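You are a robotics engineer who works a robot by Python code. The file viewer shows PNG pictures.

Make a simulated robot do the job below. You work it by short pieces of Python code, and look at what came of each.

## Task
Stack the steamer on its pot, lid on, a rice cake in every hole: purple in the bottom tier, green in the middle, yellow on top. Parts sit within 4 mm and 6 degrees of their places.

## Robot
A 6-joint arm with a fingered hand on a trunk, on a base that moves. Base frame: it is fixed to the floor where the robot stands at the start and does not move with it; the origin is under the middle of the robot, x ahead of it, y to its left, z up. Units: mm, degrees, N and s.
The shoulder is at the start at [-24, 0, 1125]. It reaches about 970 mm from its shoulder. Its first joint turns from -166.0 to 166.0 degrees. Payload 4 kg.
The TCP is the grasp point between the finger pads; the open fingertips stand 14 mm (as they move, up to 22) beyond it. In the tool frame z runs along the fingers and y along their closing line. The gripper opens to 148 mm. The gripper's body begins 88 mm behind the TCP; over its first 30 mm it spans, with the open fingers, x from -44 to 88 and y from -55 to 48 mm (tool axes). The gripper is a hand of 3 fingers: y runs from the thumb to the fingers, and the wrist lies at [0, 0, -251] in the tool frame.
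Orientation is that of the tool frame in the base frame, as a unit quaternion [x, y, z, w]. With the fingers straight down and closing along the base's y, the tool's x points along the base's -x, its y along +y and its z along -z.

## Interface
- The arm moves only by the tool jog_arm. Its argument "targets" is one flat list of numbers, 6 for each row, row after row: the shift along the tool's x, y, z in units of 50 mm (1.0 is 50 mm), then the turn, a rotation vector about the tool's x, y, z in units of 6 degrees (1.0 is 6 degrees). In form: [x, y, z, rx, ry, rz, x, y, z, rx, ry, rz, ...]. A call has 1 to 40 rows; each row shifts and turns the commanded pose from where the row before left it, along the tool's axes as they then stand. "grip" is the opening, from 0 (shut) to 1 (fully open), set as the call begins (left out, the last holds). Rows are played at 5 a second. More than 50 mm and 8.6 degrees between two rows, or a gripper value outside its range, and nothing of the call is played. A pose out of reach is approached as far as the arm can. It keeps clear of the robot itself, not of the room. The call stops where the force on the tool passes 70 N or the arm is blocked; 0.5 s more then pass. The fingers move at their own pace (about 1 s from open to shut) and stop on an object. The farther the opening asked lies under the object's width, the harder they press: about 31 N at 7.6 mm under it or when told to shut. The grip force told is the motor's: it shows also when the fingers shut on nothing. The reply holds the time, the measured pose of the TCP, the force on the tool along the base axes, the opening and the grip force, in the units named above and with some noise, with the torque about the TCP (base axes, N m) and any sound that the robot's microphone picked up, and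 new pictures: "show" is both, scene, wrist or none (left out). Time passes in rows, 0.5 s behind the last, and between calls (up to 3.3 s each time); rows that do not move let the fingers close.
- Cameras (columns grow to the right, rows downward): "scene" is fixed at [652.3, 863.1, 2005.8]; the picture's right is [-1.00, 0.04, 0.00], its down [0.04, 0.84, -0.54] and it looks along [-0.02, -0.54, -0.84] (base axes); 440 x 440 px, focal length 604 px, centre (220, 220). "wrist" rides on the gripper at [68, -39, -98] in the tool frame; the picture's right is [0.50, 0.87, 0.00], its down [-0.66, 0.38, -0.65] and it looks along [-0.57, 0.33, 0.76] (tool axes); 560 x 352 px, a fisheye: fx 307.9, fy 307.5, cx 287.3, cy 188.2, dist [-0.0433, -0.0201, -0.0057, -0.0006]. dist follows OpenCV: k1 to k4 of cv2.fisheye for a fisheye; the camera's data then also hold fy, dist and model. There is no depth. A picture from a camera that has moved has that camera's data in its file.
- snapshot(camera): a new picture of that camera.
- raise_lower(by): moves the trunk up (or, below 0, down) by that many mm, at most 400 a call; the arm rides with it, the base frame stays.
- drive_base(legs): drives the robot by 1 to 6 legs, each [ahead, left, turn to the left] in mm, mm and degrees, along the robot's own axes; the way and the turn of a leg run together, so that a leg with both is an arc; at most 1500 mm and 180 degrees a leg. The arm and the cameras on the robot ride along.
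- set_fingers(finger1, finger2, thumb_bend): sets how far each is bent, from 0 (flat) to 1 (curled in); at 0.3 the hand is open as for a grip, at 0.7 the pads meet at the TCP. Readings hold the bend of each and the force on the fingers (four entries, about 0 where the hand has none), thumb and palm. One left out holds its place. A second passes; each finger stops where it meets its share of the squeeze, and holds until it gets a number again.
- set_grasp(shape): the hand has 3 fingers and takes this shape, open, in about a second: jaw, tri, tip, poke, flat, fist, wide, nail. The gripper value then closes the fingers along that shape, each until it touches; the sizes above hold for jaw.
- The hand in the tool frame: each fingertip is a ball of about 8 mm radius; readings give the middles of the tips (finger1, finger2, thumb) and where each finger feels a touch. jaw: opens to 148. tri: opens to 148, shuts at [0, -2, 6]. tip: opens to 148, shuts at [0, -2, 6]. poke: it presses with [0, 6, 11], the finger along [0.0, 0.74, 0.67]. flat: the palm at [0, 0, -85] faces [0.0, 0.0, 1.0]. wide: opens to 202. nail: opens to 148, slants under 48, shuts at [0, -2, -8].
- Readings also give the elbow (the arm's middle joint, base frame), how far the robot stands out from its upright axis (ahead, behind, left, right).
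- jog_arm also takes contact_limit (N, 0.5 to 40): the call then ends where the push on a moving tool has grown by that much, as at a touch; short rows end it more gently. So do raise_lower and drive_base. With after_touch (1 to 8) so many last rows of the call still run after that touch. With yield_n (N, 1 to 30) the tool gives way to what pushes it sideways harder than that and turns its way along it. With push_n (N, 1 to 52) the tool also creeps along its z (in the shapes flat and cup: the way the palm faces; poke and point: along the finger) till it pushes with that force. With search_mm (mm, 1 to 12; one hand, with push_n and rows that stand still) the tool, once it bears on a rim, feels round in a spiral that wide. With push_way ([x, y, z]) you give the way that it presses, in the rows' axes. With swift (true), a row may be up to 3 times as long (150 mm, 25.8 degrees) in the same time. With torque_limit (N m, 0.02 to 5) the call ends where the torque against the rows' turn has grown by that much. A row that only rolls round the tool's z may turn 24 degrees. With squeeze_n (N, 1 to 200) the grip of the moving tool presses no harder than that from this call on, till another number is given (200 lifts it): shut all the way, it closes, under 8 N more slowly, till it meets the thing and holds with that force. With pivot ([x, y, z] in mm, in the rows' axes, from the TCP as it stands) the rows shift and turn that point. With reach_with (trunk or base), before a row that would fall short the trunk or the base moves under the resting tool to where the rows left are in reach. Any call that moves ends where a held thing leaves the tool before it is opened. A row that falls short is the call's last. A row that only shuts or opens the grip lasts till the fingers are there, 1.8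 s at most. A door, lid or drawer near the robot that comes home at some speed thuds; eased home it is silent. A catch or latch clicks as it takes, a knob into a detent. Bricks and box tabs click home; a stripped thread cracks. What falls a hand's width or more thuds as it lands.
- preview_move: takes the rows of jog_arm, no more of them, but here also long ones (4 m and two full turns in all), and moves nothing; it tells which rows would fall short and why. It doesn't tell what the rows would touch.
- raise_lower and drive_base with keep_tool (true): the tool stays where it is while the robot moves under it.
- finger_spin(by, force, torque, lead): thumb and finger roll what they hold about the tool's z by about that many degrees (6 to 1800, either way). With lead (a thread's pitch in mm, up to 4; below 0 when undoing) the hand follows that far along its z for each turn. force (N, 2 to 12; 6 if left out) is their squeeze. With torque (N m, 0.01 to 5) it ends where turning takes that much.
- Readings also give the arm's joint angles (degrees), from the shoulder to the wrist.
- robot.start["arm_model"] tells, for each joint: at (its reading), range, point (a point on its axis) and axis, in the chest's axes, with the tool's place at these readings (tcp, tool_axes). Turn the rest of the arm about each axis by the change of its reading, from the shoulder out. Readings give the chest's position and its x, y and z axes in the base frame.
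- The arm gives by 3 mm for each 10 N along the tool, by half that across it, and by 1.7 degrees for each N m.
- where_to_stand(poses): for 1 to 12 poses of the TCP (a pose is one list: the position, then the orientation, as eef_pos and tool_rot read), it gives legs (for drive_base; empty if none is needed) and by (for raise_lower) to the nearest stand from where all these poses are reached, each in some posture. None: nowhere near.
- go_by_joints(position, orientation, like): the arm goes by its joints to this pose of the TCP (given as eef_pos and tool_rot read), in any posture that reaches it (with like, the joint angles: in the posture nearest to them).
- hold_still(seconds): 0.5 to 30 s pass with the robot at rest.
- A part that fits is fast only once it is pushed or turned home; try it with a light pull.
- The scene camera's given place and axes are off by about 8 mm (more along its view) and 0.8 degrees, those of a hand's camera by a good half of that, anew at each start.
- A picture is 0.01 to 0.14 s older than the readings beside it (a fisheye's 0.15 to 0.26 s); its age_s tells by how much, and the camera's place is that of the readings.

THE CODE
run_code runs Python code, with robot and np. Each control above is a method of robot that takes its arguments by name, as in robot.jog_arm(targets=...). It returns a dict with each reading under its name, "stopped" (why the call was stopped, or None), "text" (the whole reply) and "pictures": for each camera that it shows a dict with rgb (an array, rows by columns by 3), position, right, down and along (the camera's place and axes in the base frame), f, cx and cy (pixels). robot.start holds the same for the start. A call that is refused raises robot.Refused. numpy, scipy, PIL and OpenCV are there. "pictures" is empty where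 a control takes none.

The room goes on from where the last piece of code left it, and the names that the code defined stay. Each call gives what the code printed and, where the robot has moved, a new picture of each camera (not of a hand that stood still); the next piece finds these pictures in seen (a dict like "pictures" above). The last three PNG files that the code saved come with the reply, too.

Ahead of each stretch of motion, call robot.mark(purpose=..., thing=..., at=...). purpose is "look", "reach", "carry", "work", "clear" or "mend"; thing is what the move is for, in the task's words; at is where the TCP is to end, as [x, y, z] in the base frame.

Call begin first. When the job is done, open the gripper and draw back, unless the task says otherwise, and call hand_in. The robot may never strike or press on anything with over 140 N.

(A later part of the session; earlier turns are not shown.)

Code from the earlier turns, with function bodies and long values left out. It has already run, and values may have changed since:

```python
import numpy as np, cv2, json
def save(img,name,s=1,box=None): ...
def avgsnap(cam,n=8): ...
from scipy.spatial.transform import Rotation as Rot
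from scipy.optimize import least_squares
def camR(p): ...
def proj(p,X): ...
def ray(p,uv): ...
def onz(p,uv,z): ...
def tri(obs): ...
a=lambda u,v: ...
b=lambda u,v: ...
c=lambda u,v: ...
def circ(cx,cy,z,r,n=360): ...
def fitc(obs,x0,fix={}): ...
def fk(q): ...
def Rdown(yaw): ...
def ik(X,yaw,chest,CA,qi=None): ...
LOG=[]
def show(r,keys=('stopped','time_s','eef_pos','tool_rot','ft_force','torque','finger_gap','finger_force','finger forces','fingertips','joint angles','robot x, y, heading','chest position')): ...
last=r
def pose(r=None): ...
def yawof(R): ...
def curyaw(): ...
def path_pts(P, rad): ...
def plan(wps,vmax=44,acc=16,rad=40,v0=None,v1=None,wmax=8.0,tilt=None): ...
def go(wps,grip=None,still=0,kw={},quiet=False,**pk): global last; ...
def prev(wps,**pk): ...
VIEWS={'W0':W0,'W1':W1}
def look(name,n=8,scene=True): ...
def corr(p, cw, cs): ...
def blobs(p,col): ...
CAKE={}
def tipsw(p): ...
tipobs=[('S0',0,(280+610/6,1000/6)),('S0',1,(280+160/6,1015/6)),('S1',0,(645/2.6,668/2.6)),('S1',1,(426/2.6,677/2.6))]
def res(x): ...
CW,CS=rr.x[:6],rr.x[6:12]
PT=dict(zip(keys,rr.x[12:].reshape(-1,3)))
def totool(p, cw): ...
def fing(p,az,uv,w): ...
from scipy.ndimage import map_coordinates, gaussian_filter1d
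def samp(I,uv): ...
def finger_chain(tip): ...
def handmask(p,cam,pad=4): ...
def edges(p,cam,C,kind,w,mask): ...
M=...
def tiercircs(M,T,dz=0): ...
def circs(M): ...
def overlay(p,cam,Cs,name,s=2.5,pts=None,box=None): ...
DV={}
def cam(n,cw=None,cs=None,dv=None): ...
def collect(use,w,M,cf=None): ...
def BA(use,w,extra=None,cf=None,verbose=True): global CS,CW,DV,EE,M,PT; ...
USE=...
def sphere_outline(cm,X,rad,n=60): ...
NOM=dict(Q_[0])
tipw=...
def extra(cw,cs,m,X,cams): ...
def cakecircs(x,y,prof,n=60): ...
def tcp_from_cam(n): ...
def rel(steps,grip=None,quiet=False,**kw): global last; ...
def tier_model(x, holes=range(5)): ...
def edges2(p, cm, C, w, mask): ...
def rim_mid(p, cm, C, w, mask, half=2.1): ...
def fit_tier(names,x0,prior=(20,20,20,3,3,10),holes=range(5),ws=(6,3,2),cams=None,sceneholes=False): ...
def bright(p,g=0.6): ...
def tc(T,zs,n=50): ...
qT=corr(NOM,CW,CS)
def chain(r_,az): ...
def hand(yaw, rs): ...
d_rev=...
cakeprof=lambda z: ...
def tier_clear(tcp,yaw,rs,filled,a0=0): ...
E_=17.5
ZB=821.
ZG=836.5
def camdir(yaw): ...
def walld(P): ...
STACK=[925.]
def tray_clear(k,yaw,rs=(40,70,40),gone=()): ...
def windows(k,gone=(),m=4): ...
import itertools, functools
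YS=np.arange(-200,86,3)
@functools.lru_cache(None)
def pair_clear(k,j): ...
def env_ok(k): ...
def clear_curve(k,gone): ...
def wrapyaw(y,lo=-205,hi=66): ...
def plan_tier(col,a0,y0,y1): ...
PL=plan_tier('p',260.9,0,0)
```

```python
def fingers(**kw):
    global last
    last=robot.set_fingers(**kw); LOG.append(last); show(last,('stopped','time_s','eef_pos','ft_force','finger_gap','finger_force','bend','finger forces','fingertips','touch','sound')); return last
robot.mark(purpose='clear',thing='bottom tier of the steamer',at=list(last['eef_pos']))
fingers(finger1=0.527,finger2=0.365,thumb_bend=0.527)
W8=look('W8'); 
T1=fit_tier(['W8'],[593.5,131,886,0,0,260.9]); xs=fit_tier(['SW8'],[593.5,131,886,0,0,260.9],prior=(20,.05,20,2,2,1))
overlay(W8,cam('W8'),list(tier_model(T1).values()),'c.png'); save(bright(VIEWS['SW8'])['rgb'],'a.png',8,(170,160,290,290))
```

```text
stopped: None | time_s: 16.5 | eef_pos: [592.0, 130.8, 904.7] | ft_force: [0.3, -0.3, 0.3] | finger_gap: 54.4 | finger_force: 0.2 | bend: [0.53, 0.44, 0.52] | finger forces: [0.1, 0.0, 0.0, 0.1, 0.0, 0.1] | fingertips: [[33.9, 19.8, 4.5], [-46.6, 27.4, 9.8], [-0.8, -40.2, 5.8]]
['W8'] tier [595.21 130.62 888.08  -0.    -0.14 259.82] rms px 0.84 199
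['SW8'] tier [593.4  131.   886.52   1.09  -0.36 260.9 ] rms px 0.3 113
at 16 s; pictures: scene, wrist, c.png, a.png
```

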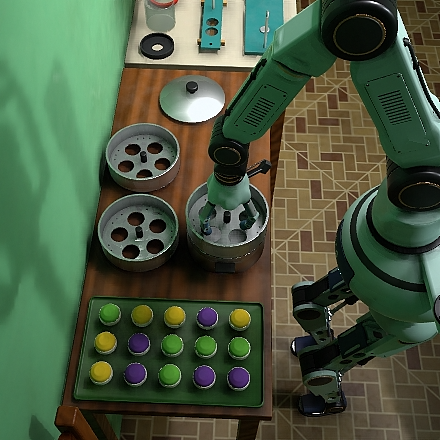

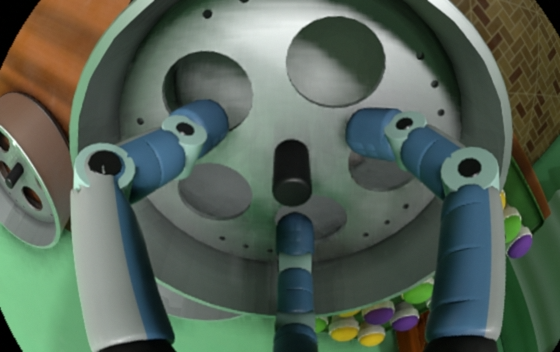

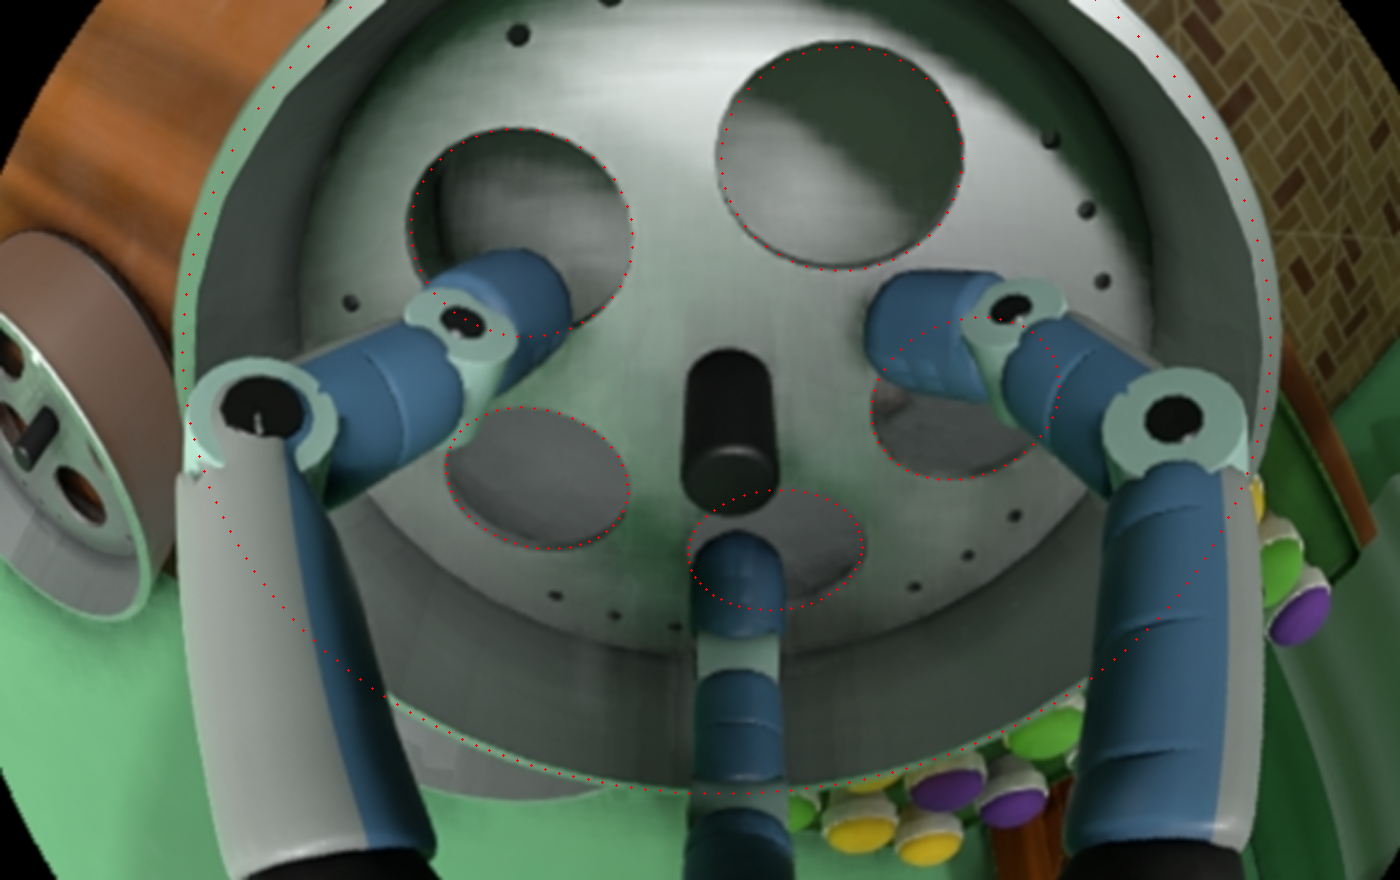

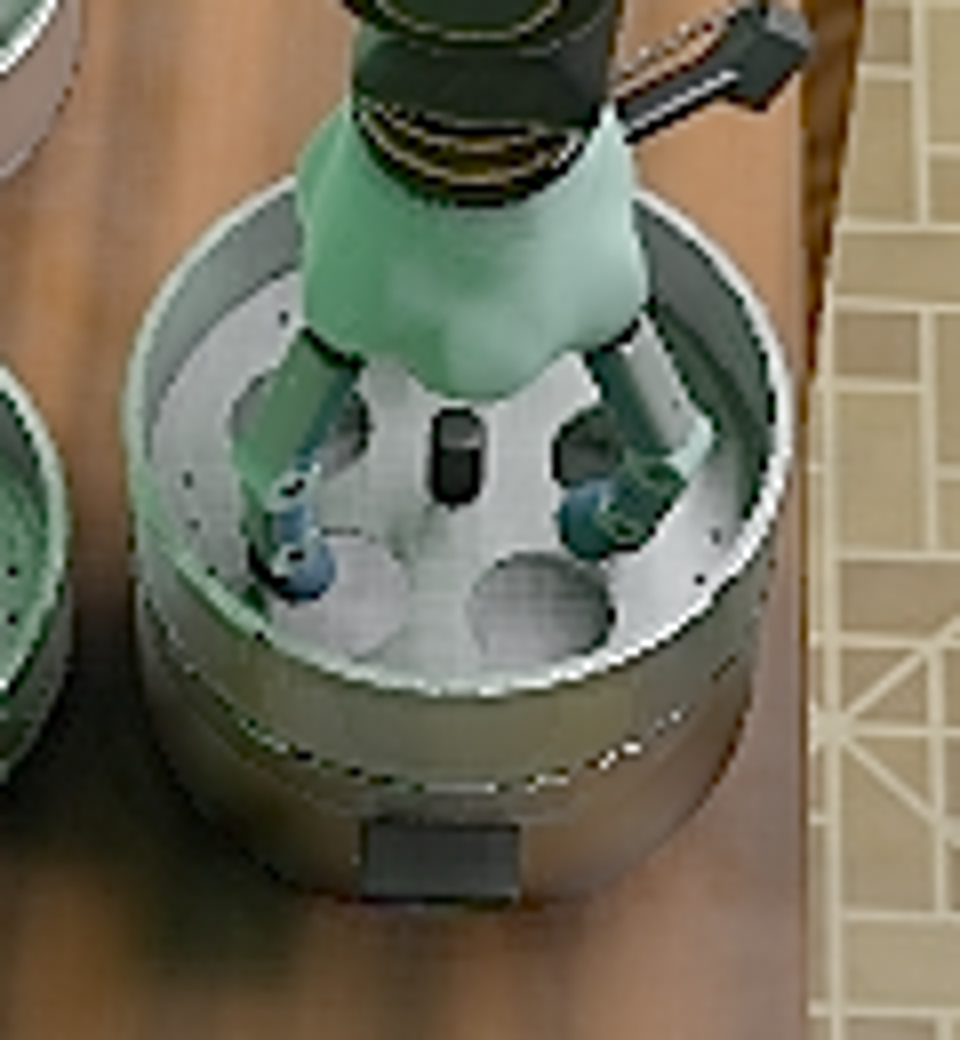

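```python
s=PL[0]; k=s['k']; yaw=s['yaw']
g=CAKE[k]['X'][:2]-E_*camdir(yaw); p0=pose()[0]
wp=[[p0[0],p0[1],968,0],[g[0],g[1],968-15,yaw],[g[0],g[1],ZG+32,yaw]]
prev(wp,rad=[(25,50),(110,50)])
robot.mark(purpose='reach',thing='purple rice cake',at=wp[-1][:3])
go(wp,rad=[(25,50),(110,50)],kw=dict(squeeze_n=6),v1=6); print(wp[-1],last['bend'],last['fingertips'],last['joint angles'],last['chest position'])
W9=look('W9')
prof=[(802,11.5),(821,22.3),(833,22.3),(843,11)]
overlay(W9,cam('W9'),sum([cakecircs(*CAKE[j]['X'][:2],prof,40) for j in [(2,3),(2,4),(1,3),(1,4),(2,2)]],[]),'c.png')
```

```text
14 every row is in reach
fingertips at the last pose, as now bent (base frame): [[767.0, 473.0, 864.0], [848.0, 487.0, 859.0], [805.0, 416.0, 863.0]]
stopped: None | time_s: 19.7 | eef_pos: [804.3, 455.8, 868.5] | tool_rot: [-0.033, 0.999, 0.002, 0.002] | ft_force: [-0.2, -0.3, -0.5] | torque: [-0.01, 0.02, 0.01] | finger_gap: 56.6 | finger_force: 0.0 | finger forces: [0.0, 0.1, 0.1, 0.0, 0.0, 0.0]
[np.float64(802.0380762213416), np.float64(454.6675544190653), 868.5, 4] [0.52, 0.36, 0.52] [[35.5, 21.2, 5.2], [-60.7, 34.5, 6.0], [-0.5, -41.7, 5.7]] [-25.9, 47.6, 0.0, 75.7, -4.3, 49.8, -65.4] [218.8, 188.5, 1129.4]
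at 20 s; pictures: scene, wrist, c.png
```

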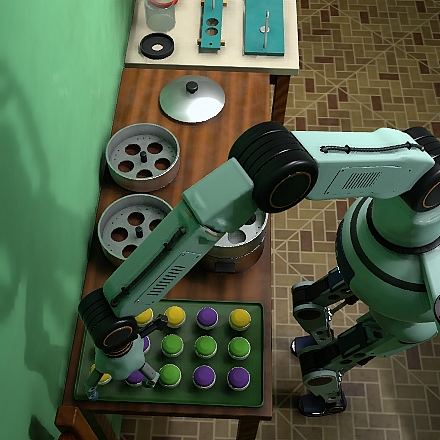

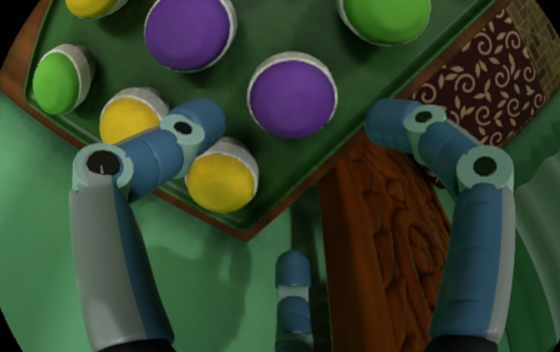

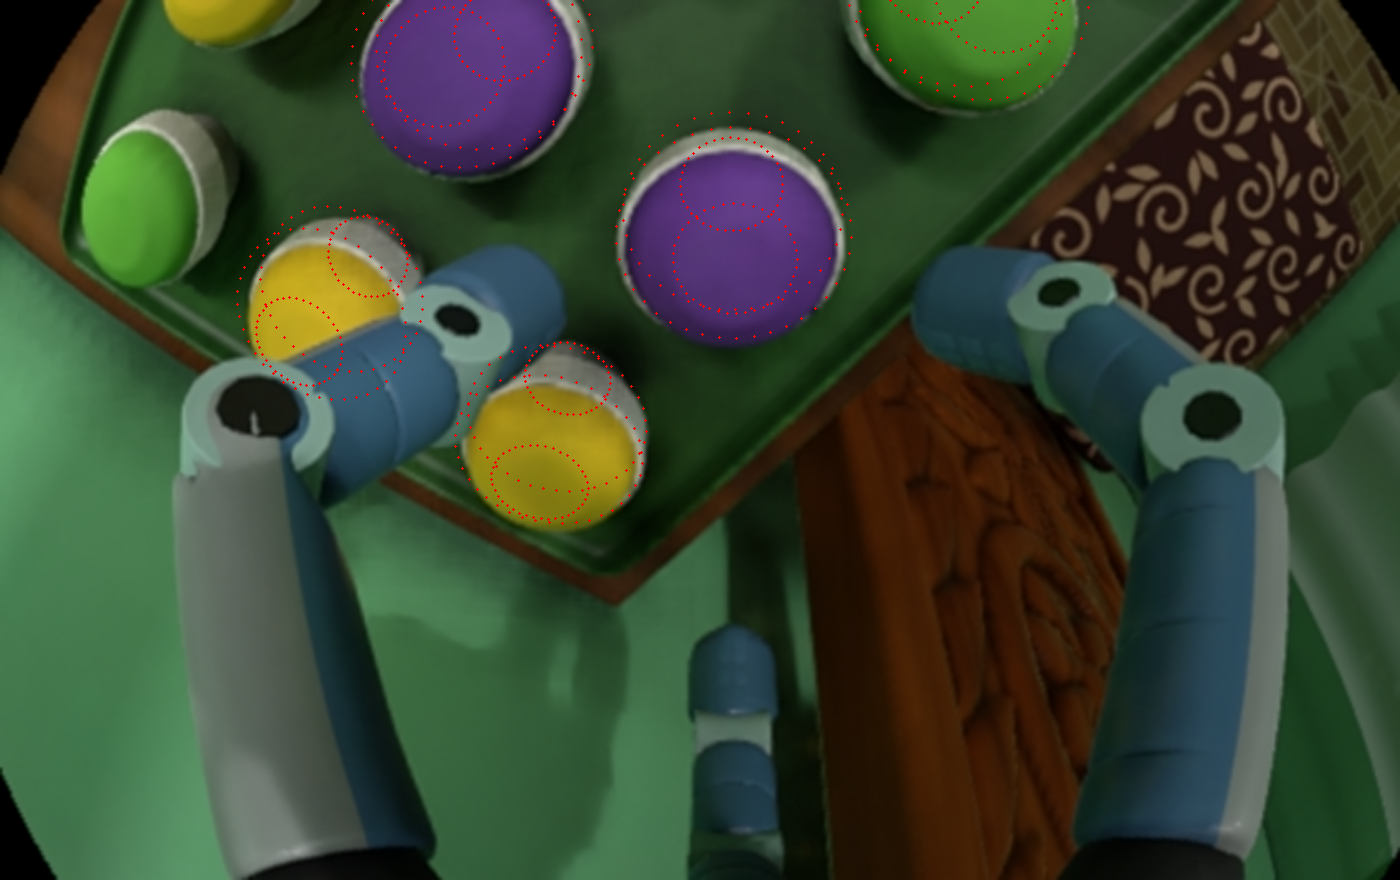

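```python
save(bright(W9,0.8)['rgb'],'a.png',5,(20,0,290,225))
for n in ['W9']:
    cm=cam(n)
    for j in [(2,3),(2,4),(0,4)]:
        bl=blobs(VIEWS[n],CAKE[j]['col']); uv=proj(cm,CAKE[j]['X'])[0]; b_=min(bl,key=lambda x:np.linalg.norm(x[0]-uv)); print(j,onz(cm,b_[0],CAKE[j]['X'][2]),CAKE[j]['X'])
print('chair',tri([(cam('S0'),b(85,635)),(cam('W1'),c(930,803))]),tri([(cam('S0'),b(85,635)),(cam('W1'),c(897,798))]))
```

```text
(2, 3) [[789.29 445.53 833.34]] [787.53 444.88 833.34]
(2, 4) [[854.72 440.01 833.59]] [855.4  439.27 833.59]
(0, 4) [[845.78 317.62 833.67]] [845.46 313.42 833.67]
chair (array([ 862.64,  556.79, 1006.69]), [np.float64(3.037255339820673), np.float64(3.0372553398208604)]) (array([870.89, 548.67, 996.53]), [np.float64(10.521557690500563), np.float64(10.52155769050029)])
at 20 s; pictures: a.png
```

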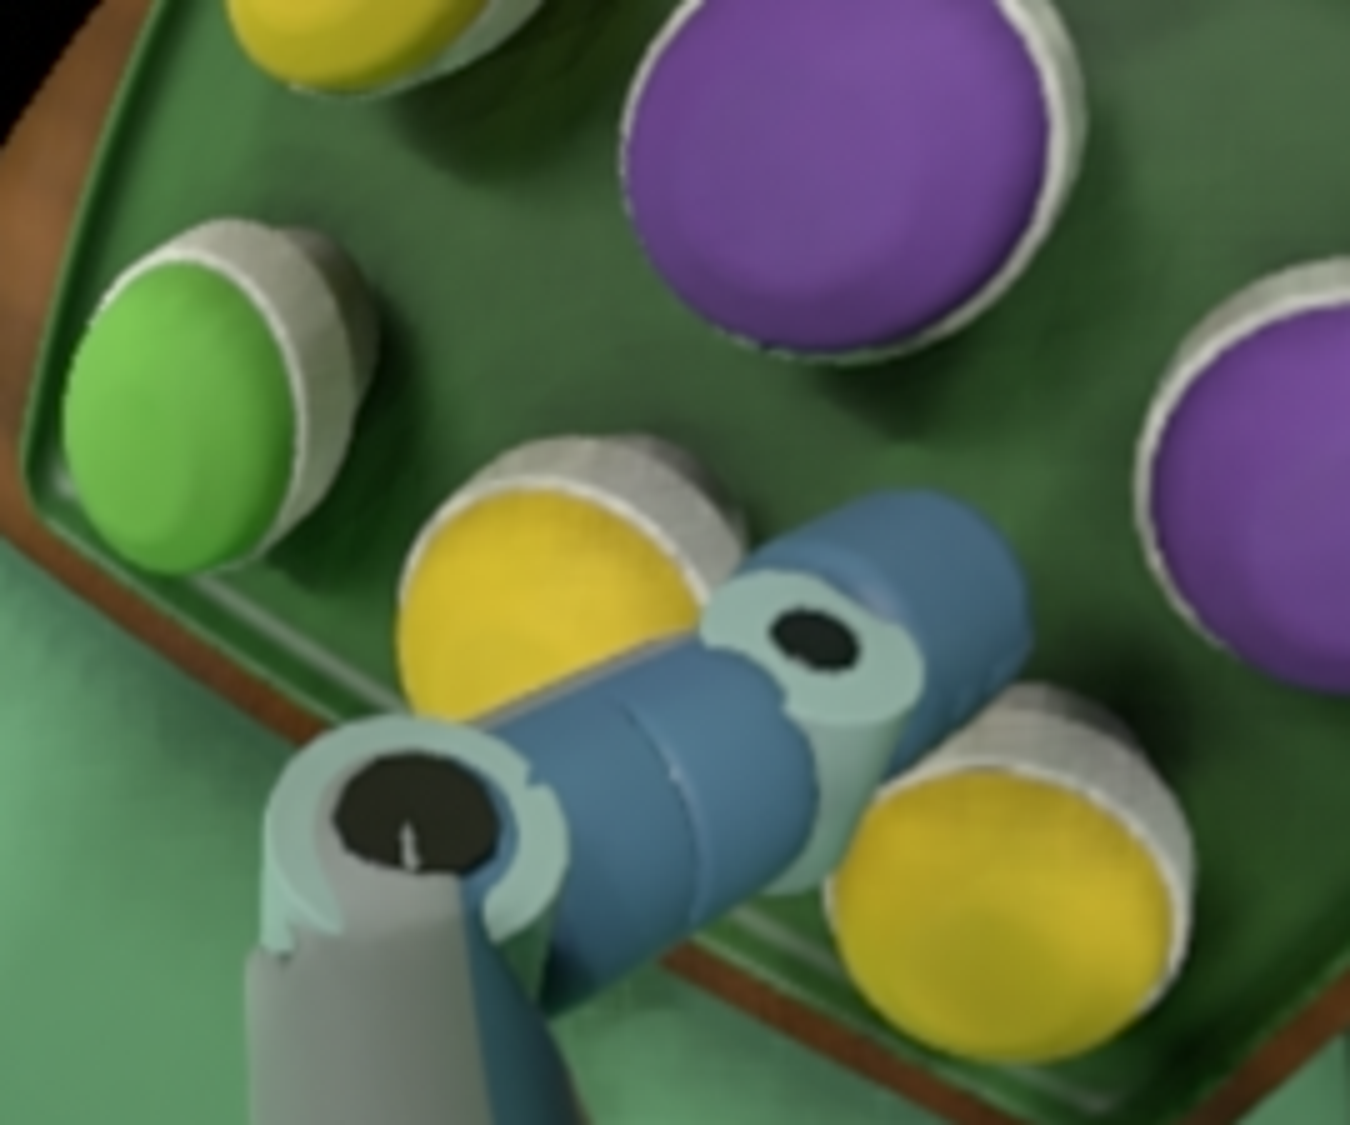

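```python
def chroma(I,col):
    R_,G,B=I[...,0],I[...,1],I[...,2]; s=R_+G+B+30
    return {'p':(B-G)/s*4.5,'y':((R_+G)/2-B)/s*2.7,'g':(G-np.maximum(R_,B))/s*3.2}[col]
def cake_edges(p,cm,X,col,mask,n=72,white=True):
    u0=proj(cm,X)[0]; rad=22*cm['f']/np.linalg.norm(X-cm['position']); H,W=mask.shape
    an=np.linspace(0,2*np.pi,n,endpoint=False); D=np.c_[np.cos(an),np.sin(an)]; ts=np.arange(0,rad*1.9+6,.25)
    G=u0+D[:,None]*ts[None,:,None]; I=samp(p['rgb'],G); c0=np.median(I[:,:int(rad*1.6)].reshape(-1,3),0)
    In=I/(I.sum(-1,keepdims=True)+15); cn=c0/(c0.sum()+15)
    dist=np.linalg.norm(In-cn,axis=-1)+np.maximum(0,0.5-I.sum(-1)/c0.sum())*0.6
    g=np.linalg.norm(gaussian_filter1d(I,2.5,axis=1,order=1),axis=-1); gw=-gaussian_filter1d(I.min(-1),2.5,axis=1,order=1); wh=I.min(-1)
    A=[];B=[]
    def ok(u): return 3<u[0]<W-3 and 3<u[1]<H-3 and not mask[int(u[1]),int(u[0])]
    for i in range(n):
        js=np.where((dist[i]>0.075)&(ts>rad*0.45))[0]
        if not len(js): continue
        j=js[0]; lo=max(j-5,0); j=lo+int(np.argmax(g[i,lo:j+7]))
        if not ok(G[i,j]): continue
        A.append(G[i,j])
        if white and j+8<len(ts) and wh[i,j+7]>85 and np.ptp(I[i,j+7])<45:
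            e=np.where(wh[i,j+7:]<48)[0]
            if len(e):
                j2=j+7+e[0]; j2=j2-10+int(np.argmax(gw[i,j2-10:j2+3]))
                if ok(G[i,j2]) and gw[i,j2]>3: B.append(G[i,j2])
    return np.array(A).reshape(-1,2),np.array(B).reshape(-1,2)
def sil(cm,uv,X,prof):
    # signed miss (px-like, mm) of rays past a solid of revolution; X=(x,y,z of band top); prof=[(dz,r)]
    prof=np.array(prof,float); f=np.linspace(0,1,5)[:-1]
    pr=np.vstack([(prof[:-1,None]*(1-f[None,:,None])+prof[1:,None]*f[None,:,None]).reshape(-1,2),prof[-1:]])
    D=ray(cm,uv); t=(X[2]+pr[None,:,0]-cm['position'][2])/D[:,2:3]
    P=cm['position'][:2]+D[:,None,:2]*t[...,None]
    return (np.linalg.norm(P-X[:2],axis=-1)-pr[None,:,1]).min(1)
sel={'W9':[(2,3),(1,3),(0,4),(2,4),(2,2),(1,4),(0,3)],'W1':[k for k in CAKE if k!=(0,0)],'W0':[(0,0),(0,1),(1,0),(2,0),(2,1),(1,1),(1,2),(2,2)]}
ED=[]
for n,ks in sel.items():
    mk_=handmask(VIEWS[n],cam(n),3)
    for k in ks: ED.append((n,k)+cake_edges(VIEWS[n],cam(n),CAKE[k]['X']+[0,0,1],CAKE[k]['col'],mk_))
ck=list(CAKE)
def unp(x):
    z1,rd,h2,r2,h3,r3,rb1,hb,rb0,rf2,rf=x[:11]
    return z1,[(0,rd),(h2,r2),(h3,r3)],[(801.5-z1,rf),(-hb,rf2),(-hb,rb0),(0,rb1)],x[11:17],x[17:].reshape(-1,2)
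x0=np.r_[833,20.5,5,18,10,11,22,11,21.5,18,11.5,np.zeros(6),np.ravel([CAKE[k]['X'][:2] for k in ck])]
def res(x):
    z1,dome,cup,dv,XY=unp(x); cams={n:cam(n,dv=dv if n=='W9' else None) for n in sel}; o=[]
    for n,k,A,B in ED:
        X=np.r_[XY[ck.index(k)],z1]; s_=0.3 if n=='W9' else 0.8
        if len(A): o.append(sil(cams[n],A,X,dome)/s_)
        if len(B): o.append(sil(cams[n],B,X,cup)/s_)
    return np.concatenate(o+[dv/[1,1,1,.2,.2,.2],(x[17:]-x0[17:])/0.5,(x[:11]-x0[:11])/3])
rr=least_squares(res,x0,loss='soft_l1',max_nfev=30); z1,DOME,CUP,dv,XY=unp(rr.x); DV['W9']=dv
print(z1,np.array(DOME),np.array(CUP),dv,np.sqrt(np.mean(rr.fun**2))); print((XY-x0[17:].reshape(-1,2)).T)
prof=[(z1+a_,b_) for a_,b_ in CUP+DOME]
overlay(W9,cam('W9'),sum([cakecircs(*XY[ck.index(j)],prof,30) for j in sel['W9']],[]),'c.png',4,pts=np.vstack([np.vstack(e[2:]) for e in ED if e[0]=='W9']),box=(20,0,440,225))
print(tcp_from_cam('W9')[0],last['eef_pos'],XY[ck.index((2,3))])
```

```text
831.1571202709115 [[ 0.   20.52]
 [ 3.43 20.52]
 [ 8.16 15.35]] [[-29.66  12.22]
 [-12.78   8.07]
 [-12.78  21.87]
 [  0.    22.61]] [-1.39  1.91 -3.34  0.87  0.48  0.33] 1.7450621485962916
[[ 0.24  0.53  0.46  0.78  1.01  0.5   0.35  0.27  1.04  1.26  0.23  0.14 -0.11  1.31  1.23]
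 [ 0.41  0.68  0.29 -0.16  0.69  0.59  0.42  0.69  0.09  0.69  0.4   0.74  1.24  0.52  0.73]]
[801.96 454.57 870.68] [804.3, 455.8, 868.5] [788.84 445.41]
at 20 s; pictures: c.png
```

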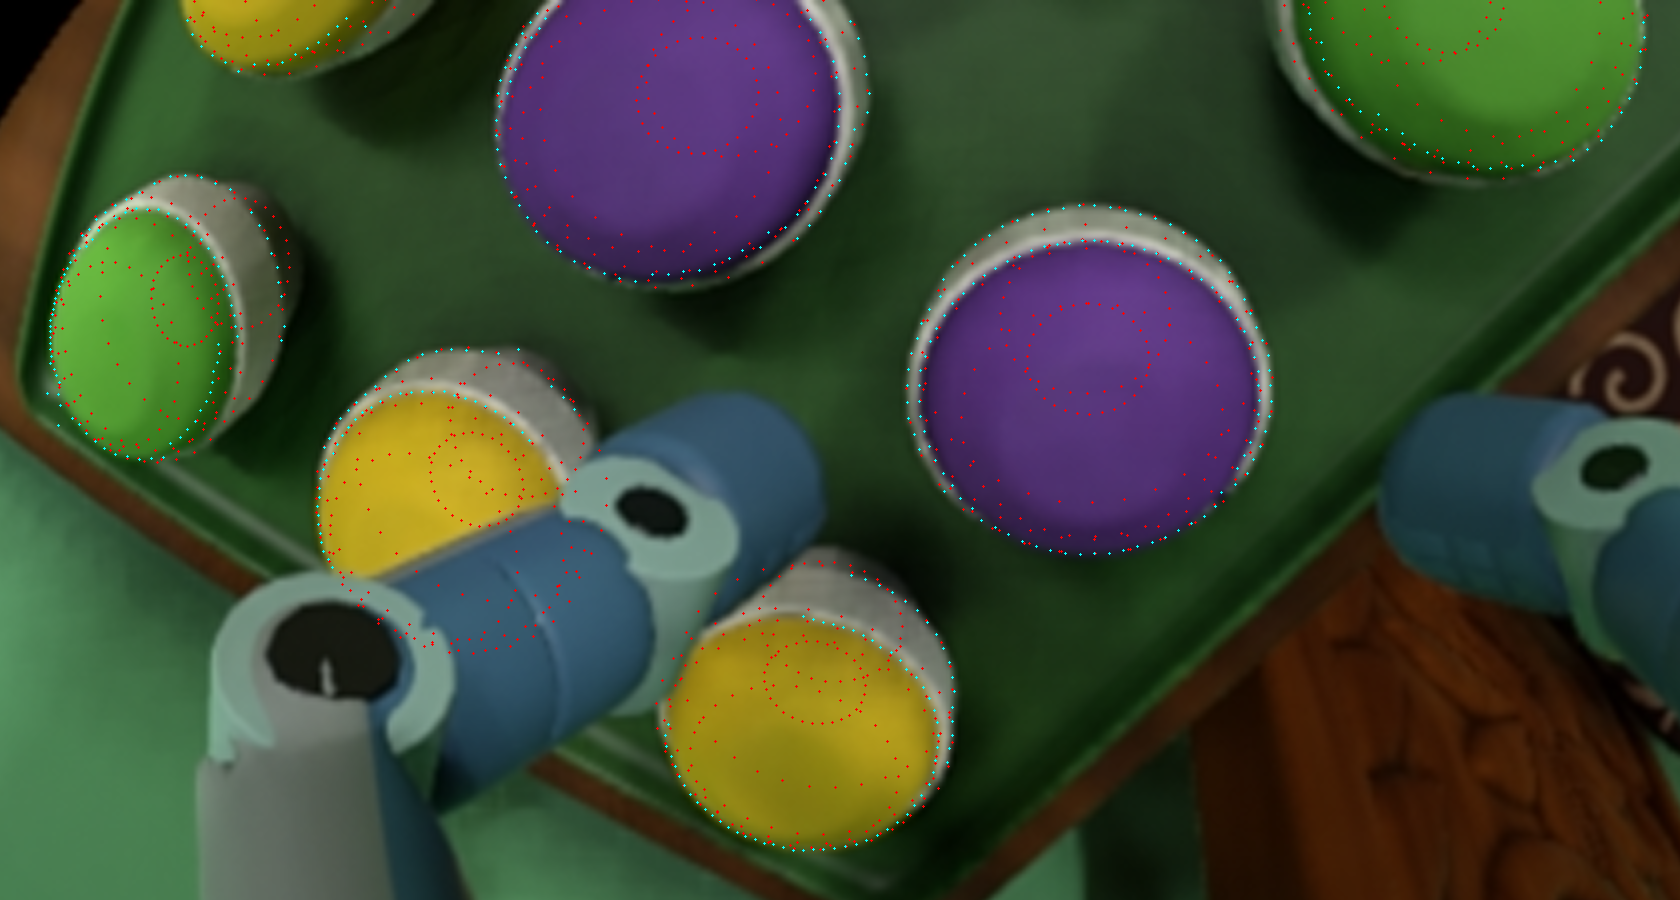

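```python
KI=np.zeros(4)  # fisheye: focal scale %, cx, cy, k1 change
def camk(n,cw,cs,dv,ki):
    q=cam(n,cw,cs,dv)
    if q.get('model')=='fisheye':
        q['f']*=1+ki[0]/100; q['fy']*=1+ki[0]/100; q['cx']+=ki[1]; q['cy']+=ki[2]; q['dist']=q['dist']+np.array([ki[3]/100,0,0,0])
    return q
def collect2(use,w):
    E=[]; C=circs(M)
    for n,parts in use.items():
        p=VIEWS[n]; cm=cam(n); mask=handmask(p,cm)
        for k,(P,kind) in C.items():
            if k[0] not in parts: continue
            e=edges(p,cm,P,kind,w,mask) if kind=='hole' else rim_mid(p,cm,P,w,mask)
            if kind=='hole':
                rim=C[(k[0],'rim')][0]; c0=rim.mean(0); d=cm['position']-P; Xr=P+d*((c0[2]-P[:,2])/d[:,2])[:,None]
                ok=np.hypot(Xr[:,0]-c0[0],Xr[:,1]-c0[1])<M['rr']-7; e=[x for x in e if ok[x[0]]]
            if len(e)>3: E.append((n,k,np.array([x[0] for x in e]),np.array([x[1] for x in e]),np.array([x[2] for x in e])))
    return E
USE['W4']=['NR']
E=collect2(USE,3)
sel['S0']=ck
ED=[]
for n,ks in sel.items():
    mk_=handmask(VIEWS[n],cam(n),3)
    for k in ks: ED.append((n,k)+cake_edges(VIEWS[n],cam(n),CAKE[k]['X']+[0,0,1],CAKE[k]['col'],mk_,n=48 if n=='W9' else 24,white=n in('W9',)))
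wv=['W0','W1','W2','W3','W4','W9']; names=wv+['S0','SW2','S1']; mk=list(M)
cp0=np.array([831.5,20.5,3.5,20,9,13,22.6,12.5,21.9,0,0])
x0=np.r_[CW,CS,KI,[M[k] for k in mk],cp0,np.ravel([CAKE[k]['X'][:2] for k in ck]),np.zeros(6*len(wv))]
def unp2(x):
    i=16+len(mk); z1,rd,h2,r2,h3,r3,rb1,hb,rb0,b1,b2=x[i:i+11]
    return x[:6],x[6:12],x[12:16],dict(zip(mk,x[16:i])),z1,[(0,rd),(h2,r2),(h3,r3)],[(801.5-z1,11.8),(-hb,17),(-hb,rb0),(0,rb1)],(b1,b2),x[i+11:i+41].reshape(-1,2),dict(zip(wv,x[i+41:].reshape(-1,6)))
def mkres(kis):
  def res(x,parts=False):
    cw,cs,ki,m,z1,dome,cup,bb,XY,dv=unp2(x); cams={n:camk(n,cw,cs,dv.get(n,np.zeros(6)),ki) for n in names}; C=circs(m); o=[]; lab=[]
    for n,k,idx,uv,N in E: o.append(np.sum((proj(cams[n],C[k][0][idx])-uv)*N,1)/(0.6 if C[k][1]=='hole' else 0.9)); lab.append((n,C[k][1]))
    for n,k,A,B in ED:
        X=np.r_[XY[ck.index(k)],z1]; mmpx=np.linalg.norm(X-cams[n]['position'])/cams[n]['f']
        if len(A): o.append((sil(cams[n],A,X,dome)/mmpx-bb[n=='S0'])/0.7); lab.append((n,'dome'))
        if len(B): o.append(sil(cams[n],B,X,cup)/mmpx/0.9); lab.append((n,'cup'))
    if parts:
        for l in sorted(set(lab)):
            v=np.concatenate([a_ for a_,b_ in zip(o,lab) if b_==l]); print(l,len(v),v.mean().round(2),np.median(np.abs(v)).round(2),end='; ')
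    for n,i,uv in tipobs: o.append((proj(cams[n],tipsw(VIEWS[n])[i])[0]-uv)/0.7)
    q=camk(NOM,cw,cs,np.zeros(6),ki); o+=[(proj(q,VIEWS[n]['state']['fingertips'][i])[0]-uv)/0.8 for n,i,uv in tipw]
    o+=[cw/[3,3,3,.4,.4,.4],cs/[6,6,12,.6,.6,.6],ki/kis,(x[16+len(mk):27+len(mk)]-cp0)/2]+[dv[n]/[.5,.5,.5,.08,.08,.08] for n in wv]
    return np.concatenate(o)
  return res
import time; SOL={}
for nm,kis in [('fixed',np.ones(4)*1e-3),('free',np.array([1,2,2,1.]))]:
    t0=time.time(); res=mkres(kis); rr=least_squares(res,x0,loss='soft_l1',max_nfev=10,x_scale='jac'); SOL[nm]=rr.x
    cw,cs,ki,m,z1,dome,cup,bb,XY,dv=unp2(rr.x); print('\n',nm,rr.cost,time.time()-t0); res(rr.x,True)
    print('\n',cw,cs,ki,{k:round(float(v),1) for k,v in m.items()},z1,np.array(dome).ravel(),np.array(cup).ravel(),bb); print(dv); print(XY.T)
```

```text
fixed 847.7778787906602 40.90860939025879
('S0', 'dome') 360 -0.03 0.51; ('S0', 'hole') 410 0.12 0.23; ('S0', 'ridge') 474 -0.1 0.16; ('SW2', 'hole') 411 0.14 0.24; ('SW2', 'ridge') 466 -0.09 0.16; ('W0', 'dome') 192 -0.1 0.42; ('W0', 'hole') 100 0.63 0.64; ('W0', 'ridge') 225 0.08 0.16; ('W1', 'dome') 331 0.22 0.4; ('W1', 'hole') 118 0.61 0.56; ('W1', 'ridge') 169 0.15 0.26; ('W2', 'hole') 266 0.35 0.32; ('W2', 'ridge') 219 0.19 0.2; ('W3', 'hole') 74 -0.2 0.77; ('W3', 'ridge') 45 -0.15 0.27; ('W4', 'hole') 78 0.06 0.89; ('W4', 'ridge') 54 0.06 0.41; ('W9', 'cup') 87 0.06 0.31; ('W9', 'dome') 224 -0.22 0.55; 
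 [-3.29  1.74 -0.23  0.12  0.01 -0.14] [-3.61 -0.04 11.93  0.31  0.63 -0.23] [-0.  0.  0. -0.] {'zf': 816.3, 'Rh': 47.1, 'rh': 19.7, 'zr': 855.7, 'rr': 87.3, 'NRx': 575.4, 'NRy': -103.0, 'NRa': 261.1, 'FRx': 787.1, 'FRy': -100.7, 'FRa': 20.1, 'FLx': 791.7, 'FLy': 118.4, 'FLa': 66.6, 'Px': 594.5, 'Py': 131.3, 'Pz': 871.9, 'Pr': 86.7} 828.8793866408253 [ 0.   20.64  4.15 19.93  7.83 16.41] [-27.38  11.8  -12.29  17.   -12.29  21.86   0.    22.32] (np.float64(-0.0018349233291742179), np.float64(0.13517464593278317))
{'W0': array([ 0.28, -1.67, -0.3 ,  0.09,  0.02,  0.01]), 'W1': array([ 0.15,  0.5 ,  3.5 ,  0.09, -0.06, -0.15]), 'W2': array([ 0.71, -0.92,  0.76, -0.07,  0.12,  0.1 ]), 'W3': array([-0.45,  0.1 , -1.06, -0.08, -0.01, -0.07]), 'W4': array([-0.96, -1.57,  0.9 , -0.05, -0.06, -0.06]), 'W9': array([-0.13,  0.11, -0.42,  0.38,  0.02,  0.07])}
[[575.82 643.67 711.64 779.75 847.83 581.11 648.84 716.98 784.9  852.63 585.71 653.57 721.38 790.35 857.98]
 [338.25 332.22 326.41 320.5  315.02 400.91 394.94 389.17 383.62 378.   463.55 457.99 452.38 446.2  440.64]]

 free 860.7577714934177 35.61099576950073
('S0', 'dome') 360 -0.02 0.53; ('S0', 'hole') 410 0.11 0.23; ('S0', 'ridge') 474 -0.1 0.17; ('SW2', 'hole') 411 0.14 0.25; ('SW2', 'ridge') 466 -0.09 0.17; ('W0', 'dome') 192 -0.02 0.35; ('W0', 'hole') 100 0.64 0.63; ('W0', 'ridge') 225 0.07 0.18; ('W1', 'dome') 331 0.29 0.39; ('W1', 'hole') 118 0.6 0.56; ('W1', 'ridge') 169 0.14 0.22; ('W2', 'hole') 266 0.35 0.33; ('W2', 'ridge') 219 0.2 0.18; ('W3', 'hole') 74 -0.19 0.77; ('W3', 'ridge') 45 -0.19 0.21; ('W4', 'hole') 78 0.08 0.9; ('W4', 'ridge') 54 0.07 0.36; ('W9', 'cup') 87 -0.13 0.39; ('W9', 'dome') 224 -0.24 0.52; 
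 [-3.44  1.8  -0.97  0.13  0.08 -0.16] [-1.55  1.14 16.24  0.42  0.59 -0.26] [ 0.08  0.05  0.12 -0.15] {'zf': 818.5, 'Rh': 46.9, 'rh': 19.7, 'zr': 857.7, 'rr': 87.0, 'NRx': 574.7, 'NRy': -102.7, 'NRa': 261.1, 'FRx': 785.5, 'FRy': -100.3, 'FRa': 20.2, 'FLx': 789.9, 'FLy': 118.3, 'FLa': 66.7, 'Px': 593.5, 'Py': 131.0, 'Pz': 873.9, 'Pr': 86.3} 830.8921033397604 [ 0.   20.57  4.48 19.87  8.19 16.  ] [-29.39  11.8  -12.77  17.   -12.77  21.58   0.    22.25] (np.float64(-0.10269489972439985), np.float64(0.10055893494766645))
{'W0': array([ 0.05, -1.05, -0.52,  0.08, -0.  ,  0.  ]), 'W1': array([-0.17, -0.02,  2.54,  0.06, -0.04, -0.16]), 'W2': array([ 1.08, -0.19,  0.34, -0.06,  0.16,  0.09]), 'W3': array([ 0.05,  0.98, -1.75, -0.12,  0.02, -0.06]), 'W4': array([-0.35, -0.5 ,  0.17, -0.04, -0.06, -0.07]), 'W9': array([-0.18, -0.63, -2.45,  0.3 ,  0.07,  0.08])}
[[574.8  642.28 709.97 777.74 845.51 579.87 647.39 715.23 782.87 850.33 584.46 652.03 719.64 788.27 855.62]
 [337.25 331.19 325.5  319.74 314.25 399.6  393.7  388.02 382.65 377.16 462.02 456.52 450.96 444.92 439.47]]
at 20 s; pictures: none, as the robot has not moved
```

```python
def gn(res,x,it=5,eps=1e-3,verbose=False):
    x=np.array(x,float)
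    for i in range(it):
        r=res(x); J=np.array([(res(x+eps*e)-r)/eps for e in np.eye(len(x))]).T
        d=np.zeros(len(x))
        for j in range(8):
            w=1/np.sqrt(1+(r+J@d)**2); H=J.T@(J*w[:,None]); d=-np.linalg.solve(H+1e-6*np.eye(len(x)),J.T@(w*r))
        x=x+d
        if verbose: print('cost',np.sum(np.sqrt(1+res(x)**2)-1).round(1),np.abs(d).max().round(2))
    return x,np.sqrt(np.diag(np.linalg.inv(H)))
tipobs=[o for o in tipobs if o[0]!='S0']
base_res=mkres(np.ones(4)*1e-3)
def res(x):
    r=base_res(x); r[-36:-33]/=10; return r
x,sd=gn(res,SOL['fixed'],5,verbose=True); SOL['w0free']=x
cw,cs,ki,m,z1,dome,cup,bb,XY,dv=unp2(x); base_res(x,True)
print('\n',cw,cs,ki,{k:round(float(v),1) for k,v in m.items()},z1,np.array(dome).ravel(),np.array(cup).ravel(),bb); print(dv); print(XY.T); print(sd[:45])
```

```text
cost 841.8 1.22
cost 841.8 0.11
cost 841.8 0.13
cost 841.8 0.18
cost 841.7 0.16
('S0', 'dome') 360 -0.02 0.52; ('S0', 'hole') 410 0.12 0.24; ('S0', 'ridge') 474 -0.11 0.16; ('SW2', 'hole') 411 0.14 0.25; ('SW2', 'ridge') 466 -0.09 0.16; ('W0', 'dome') 192 -0.1 0.4; ('W0', 'hole') 100 0.61 0.67; ('W0', 'ridge') 225 0.09 0.17; ('W1', 'dome') 331 0.22 0.4; ('W1', 'hole') 118 0.61 0.55; ('W1', 'ridge') 169 0.15 0.26; ('W2', 'hole') 266 0.35 0.32; ('W2', 'ridge') 219 0.18 0.2; ('W3', 'hole') 74 -0.2 0.76; ('W3', 'ridge') 45 -0.14 0.27; ('W4', 'hole') 78 0.06 0.88; ('W4', 'ridge') 54 0.05 0.41; ('W9', 'cup') 87 0.08 0.29; ('W9', 'dome') 224 -0.22 0.54; 
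 [-3.27  1.74 -0.11  0.12 -0.01 -0.15] [-3.9  -0.32 10.67  0.3   0.65 -0.23] [-0.  0.  0. -0.] {'zf': 816.1, 'Rh': 47.1, 'rh': 19.8, 'zr': 855.5, 'rr': 87.4, 'NRx': 575.2, 'NRy': -103.2, 'NRa': 261.1, 'FRx': 787.1, 'FRy': -101.0, 'FRa': 20.1, 'FLx': 791.8, 'FLy': 118.4, 'FLa': 66.6, 'Px': 594.4, 'Py': 131.2, 'Pz': 871.6, 'Pr': 86.8} 828.6157445744694 [ 0.   20.66  4.12 19.97  7.58 16.78] [-27.12  11.8  -12.24  17.   -12.24  21.89   0.    22.34] (np.float64(-0.003042408829098285), np.float64(0.13257700468362466))
{'W0': array([ 0.65, -2.39, -0.7 ,  0.05,  0.  ,  0.  ]), 'W1': array([ 0.23,  0.5 ,  3.25,  0.09, -0.05, -0.14]), 'W2': array([ 0.67, -1.23,  0.43, -0.08,  0.12,  0.1 ]), 'W3': array([-0.53, -0.13, -1.31, -0.04, -0.01, -0.07]), 'W4': array([-1.04, -1.92,  0.67, -0.05, -0.05, -0.05]), 'W9': array([ 0.02,  0.02, -0.39,  0.32,  0.03,  0.08])}
[[575.62 643.6  711.65 779.82 847.97 580.97 648.78 717.03 784.99 852.82 585.58 653.54 721.42 790.47 858.2 ]
 [338.4  332.39 326.57 320.65 315.18 401.14 395.17 389.41 383.83 378.19 463.85 458.3  452.65 446.47 440.91]]
[0.23 0.2  0.38 0.06 0.07 0.06 1.55 1.62 1.61 0.07 0.06 0.06 0.   0.   0.   0.   0.45 0.07 0.03 0.43 0.11 0.44 0.41 0.08 0.52 0.45 0.15 0.45 0.39 0.13 0.39 0.39 0.45
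 0.12 0.42 0.09 0.26 0.13 0.64 0.69 0.1  0.4  0.14 0.07 0.05]
at 20 s; pictures: none, as the robot has not moved
```

```python
CW,CS,M,ZT,DOME,CUP=cw,cs,m,float(z1),dome,cup; DV.update(dv)
for k,xy in zip(ck,XY): CAKE[k]['X']=np.r_[xy,ZT+3]
ZB=ZT-12.3; ZG=ZT+3.7; E_=17.0; pair_clear.cache_clear()
def fit_cake(n,col,X0,sz=1.0,cm=None,white=True,quiet=False):
    p=VIEWS[n]; cm=cm or cam(n,dv=np.zeros(6)); mk_=handmask(p,cm,2); X=np.array(X0,float)
    for it in range(2):
        A,B=cake_edges(p,cm,X+[0,0,3],col,mk_,n=90,white=white); mmpx=np.linalg.norm(X-cm['position'])/cm['f']
        def res(x):
            o=[sil(cm,A,x,DOME)/mmpx/0.7,[(x[2]-X0[2])/sz*3]]
            if len(B): o.append(sil(cm,B,x,CUP)/mmpx/0.9)
            return np.concatenate(o)
        rr=least_squares(res,X,loss='cauchy'); X=rr.x
    if not quiet: print('cake',X,len(A),len(B),'med',np.median(np.abs(rr.fun)).round(2))
    return X
def tcp0(n):
    cm=cam(n,dv=np.zeros(6)); R=camR(cm)@camR(corr(NOM,CW,CS)).T; return cm['position']-R@corr(NOM,CW,CS)['position'],Rot.from_matrix(R)
def ramp(d,steps):
    w=np.array(steps,float); w/=w.sum(); c_=np.cumsum(w); f=np.minimum(1,c_/0.6); fl=np.diff(np.r_[0,f])
    return [[d[0]*a_,d[1]*a_,d[2]*b_] for a_,b_ in zip(fl,w)]
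k=PL[0]['k']; X=fit_cake('W9','p',np.r_[CAKE[k]['X'][:2],ZT]); t,R=tcp0('W9'); print(t)
d=np.r_[X[:2]-E_*camdir(curyaw()),X[2]+3.7]-t; print(d)
robot.mark(purpose='reach',thing='purple rice cake',at=list(t+d))
rel(ramp(d,[8,12,10,5]))
W10=look('W10'); t,R=tcp0('W10'); X=fit_cake('W10','p',X); print('cake from tcp',X-t,'want',E_*camdir(curyaw()),-3.7)
prof=[(X[2]+a_,b_) for a_,b_ in CUP+DOME]
overlay(W10,cam('W10'),cakecircs(*X[:2],prof,40),'c.png')
```

```text
cake [791.44 446.89 828.63] 90 56 med 0.27
[803.67 456.09 868.03]
[  1.91   0.25 -35.69]
stopped: None | time_s: 20.9 | eef_pos: [803.9, 456.5, 832.3] | tool_rot: [-0.033, 0.999, 0.002, 0.002] | ft_force: [-0.1, 1.1, -0.9] | torque: [0.01, -0.01, 0.01] | finger_gap: 56.6 | finger_force: 0.1 | finger forces: [0.0, 0.0, 0.0, 0.1, 0.0, 0.0] | fingertips: [[35.5, 21.2, 5.2], [-60.7, 34.5, 6.0], [-0.5, -41.7, 5.7]]
cake [791.03 448.62 830.05] 90 50 med 0.47
cake from tcp [-14.01  -8.43  -2.93] want [-14.13  -9.45] -3.7
at 21 s; pictures: scene, wrist, c.png
```

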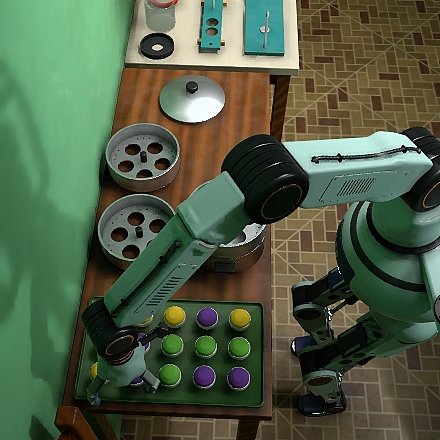

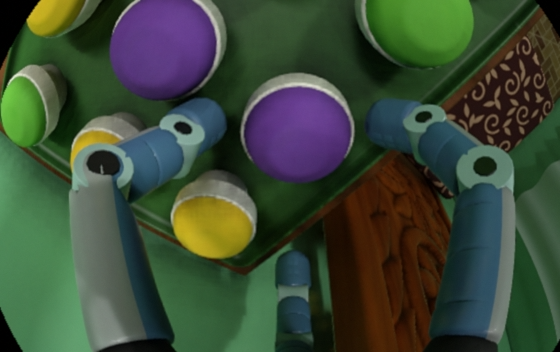

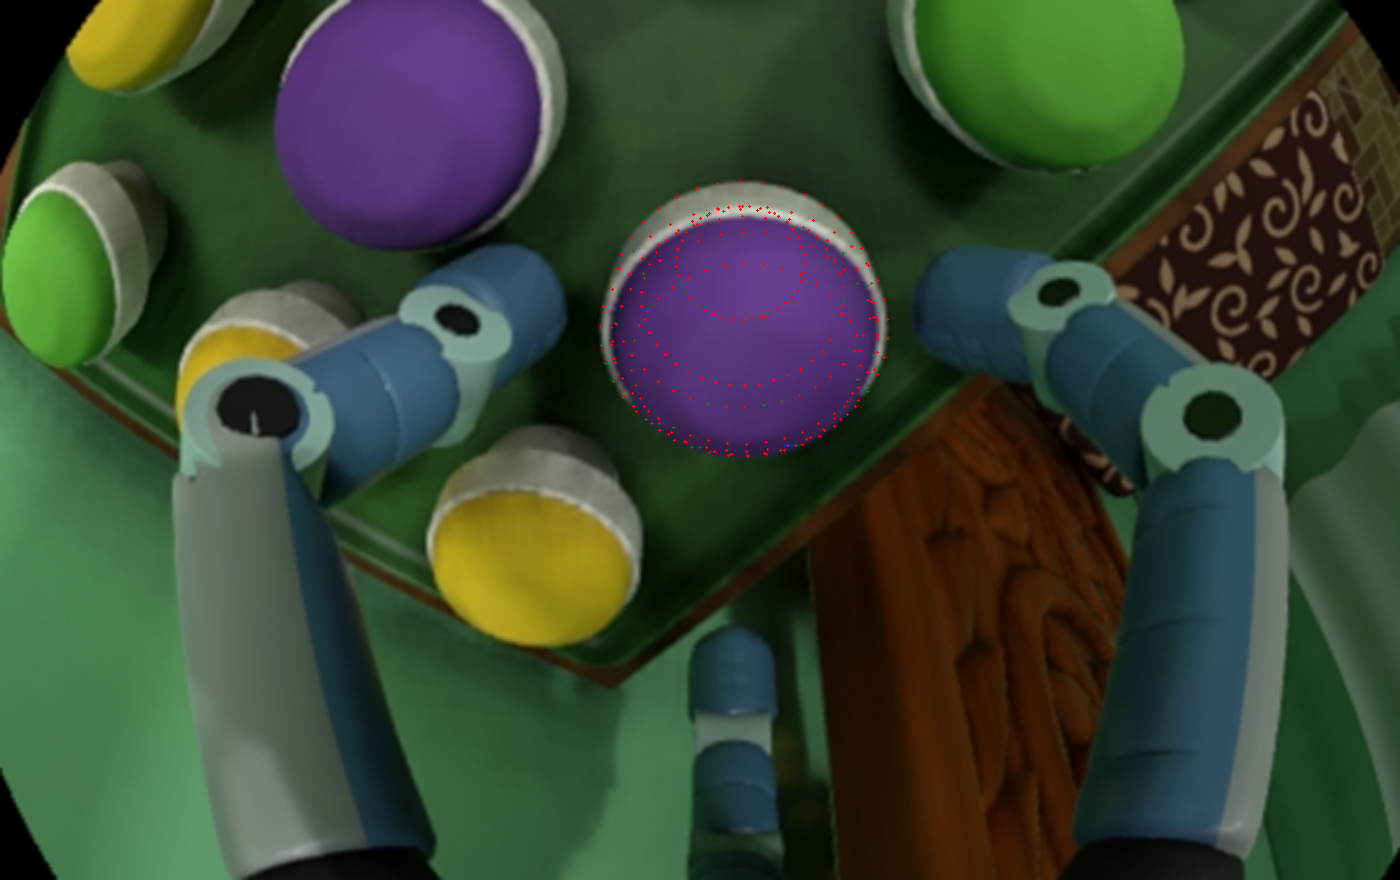

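```python
robot.mark(purpose='reach',thing='purple rice cake',at=list(last['eef_pos']))
fingers(finger1=0.595,thumb_bend=0.595)
W11=look('W11'); t,R=tcp0('W11'); X=fit_cake('W11','p',X); print('cake from tcp',X-t,'tool',R.inv().apply(X-t))
prof=[(X[2]+a_,b_) for a_,b_ in CUP+DOME]
overlay(W11,cam('W11'),cakecircs(*X[:2],prof,40),'c.png')
```

```text
stopped: None | time_s: 22.2 | eef_pos: [803.7, 456.3, 832.5] | ft_force: [-0.3, -0.3, 0.0] | finger_gap: 41.4 | finger_force: 2.8 | bend: [0.55, 0.36, 0.59] | finger forces: [2.7, 0.1, 0.0, 0.1, 2.8, 0.1] | fingertips: [[30.5, 19.2, 7.0], [-60.7, 34.5, 6.0], [-0.1, -29.3, 5.6]] | touch: [[27.0, 14.4, 7.4], None, [4.2, -24.3, 6.6]]
cake [790.12 449.95 832.81] 68 28 med 0.45
cake from tcp [-14.71  -6.92  -0.47] tool [15.14 -5.93  0.38]
at 22 s; pictures: scene, wrist, c.png
```

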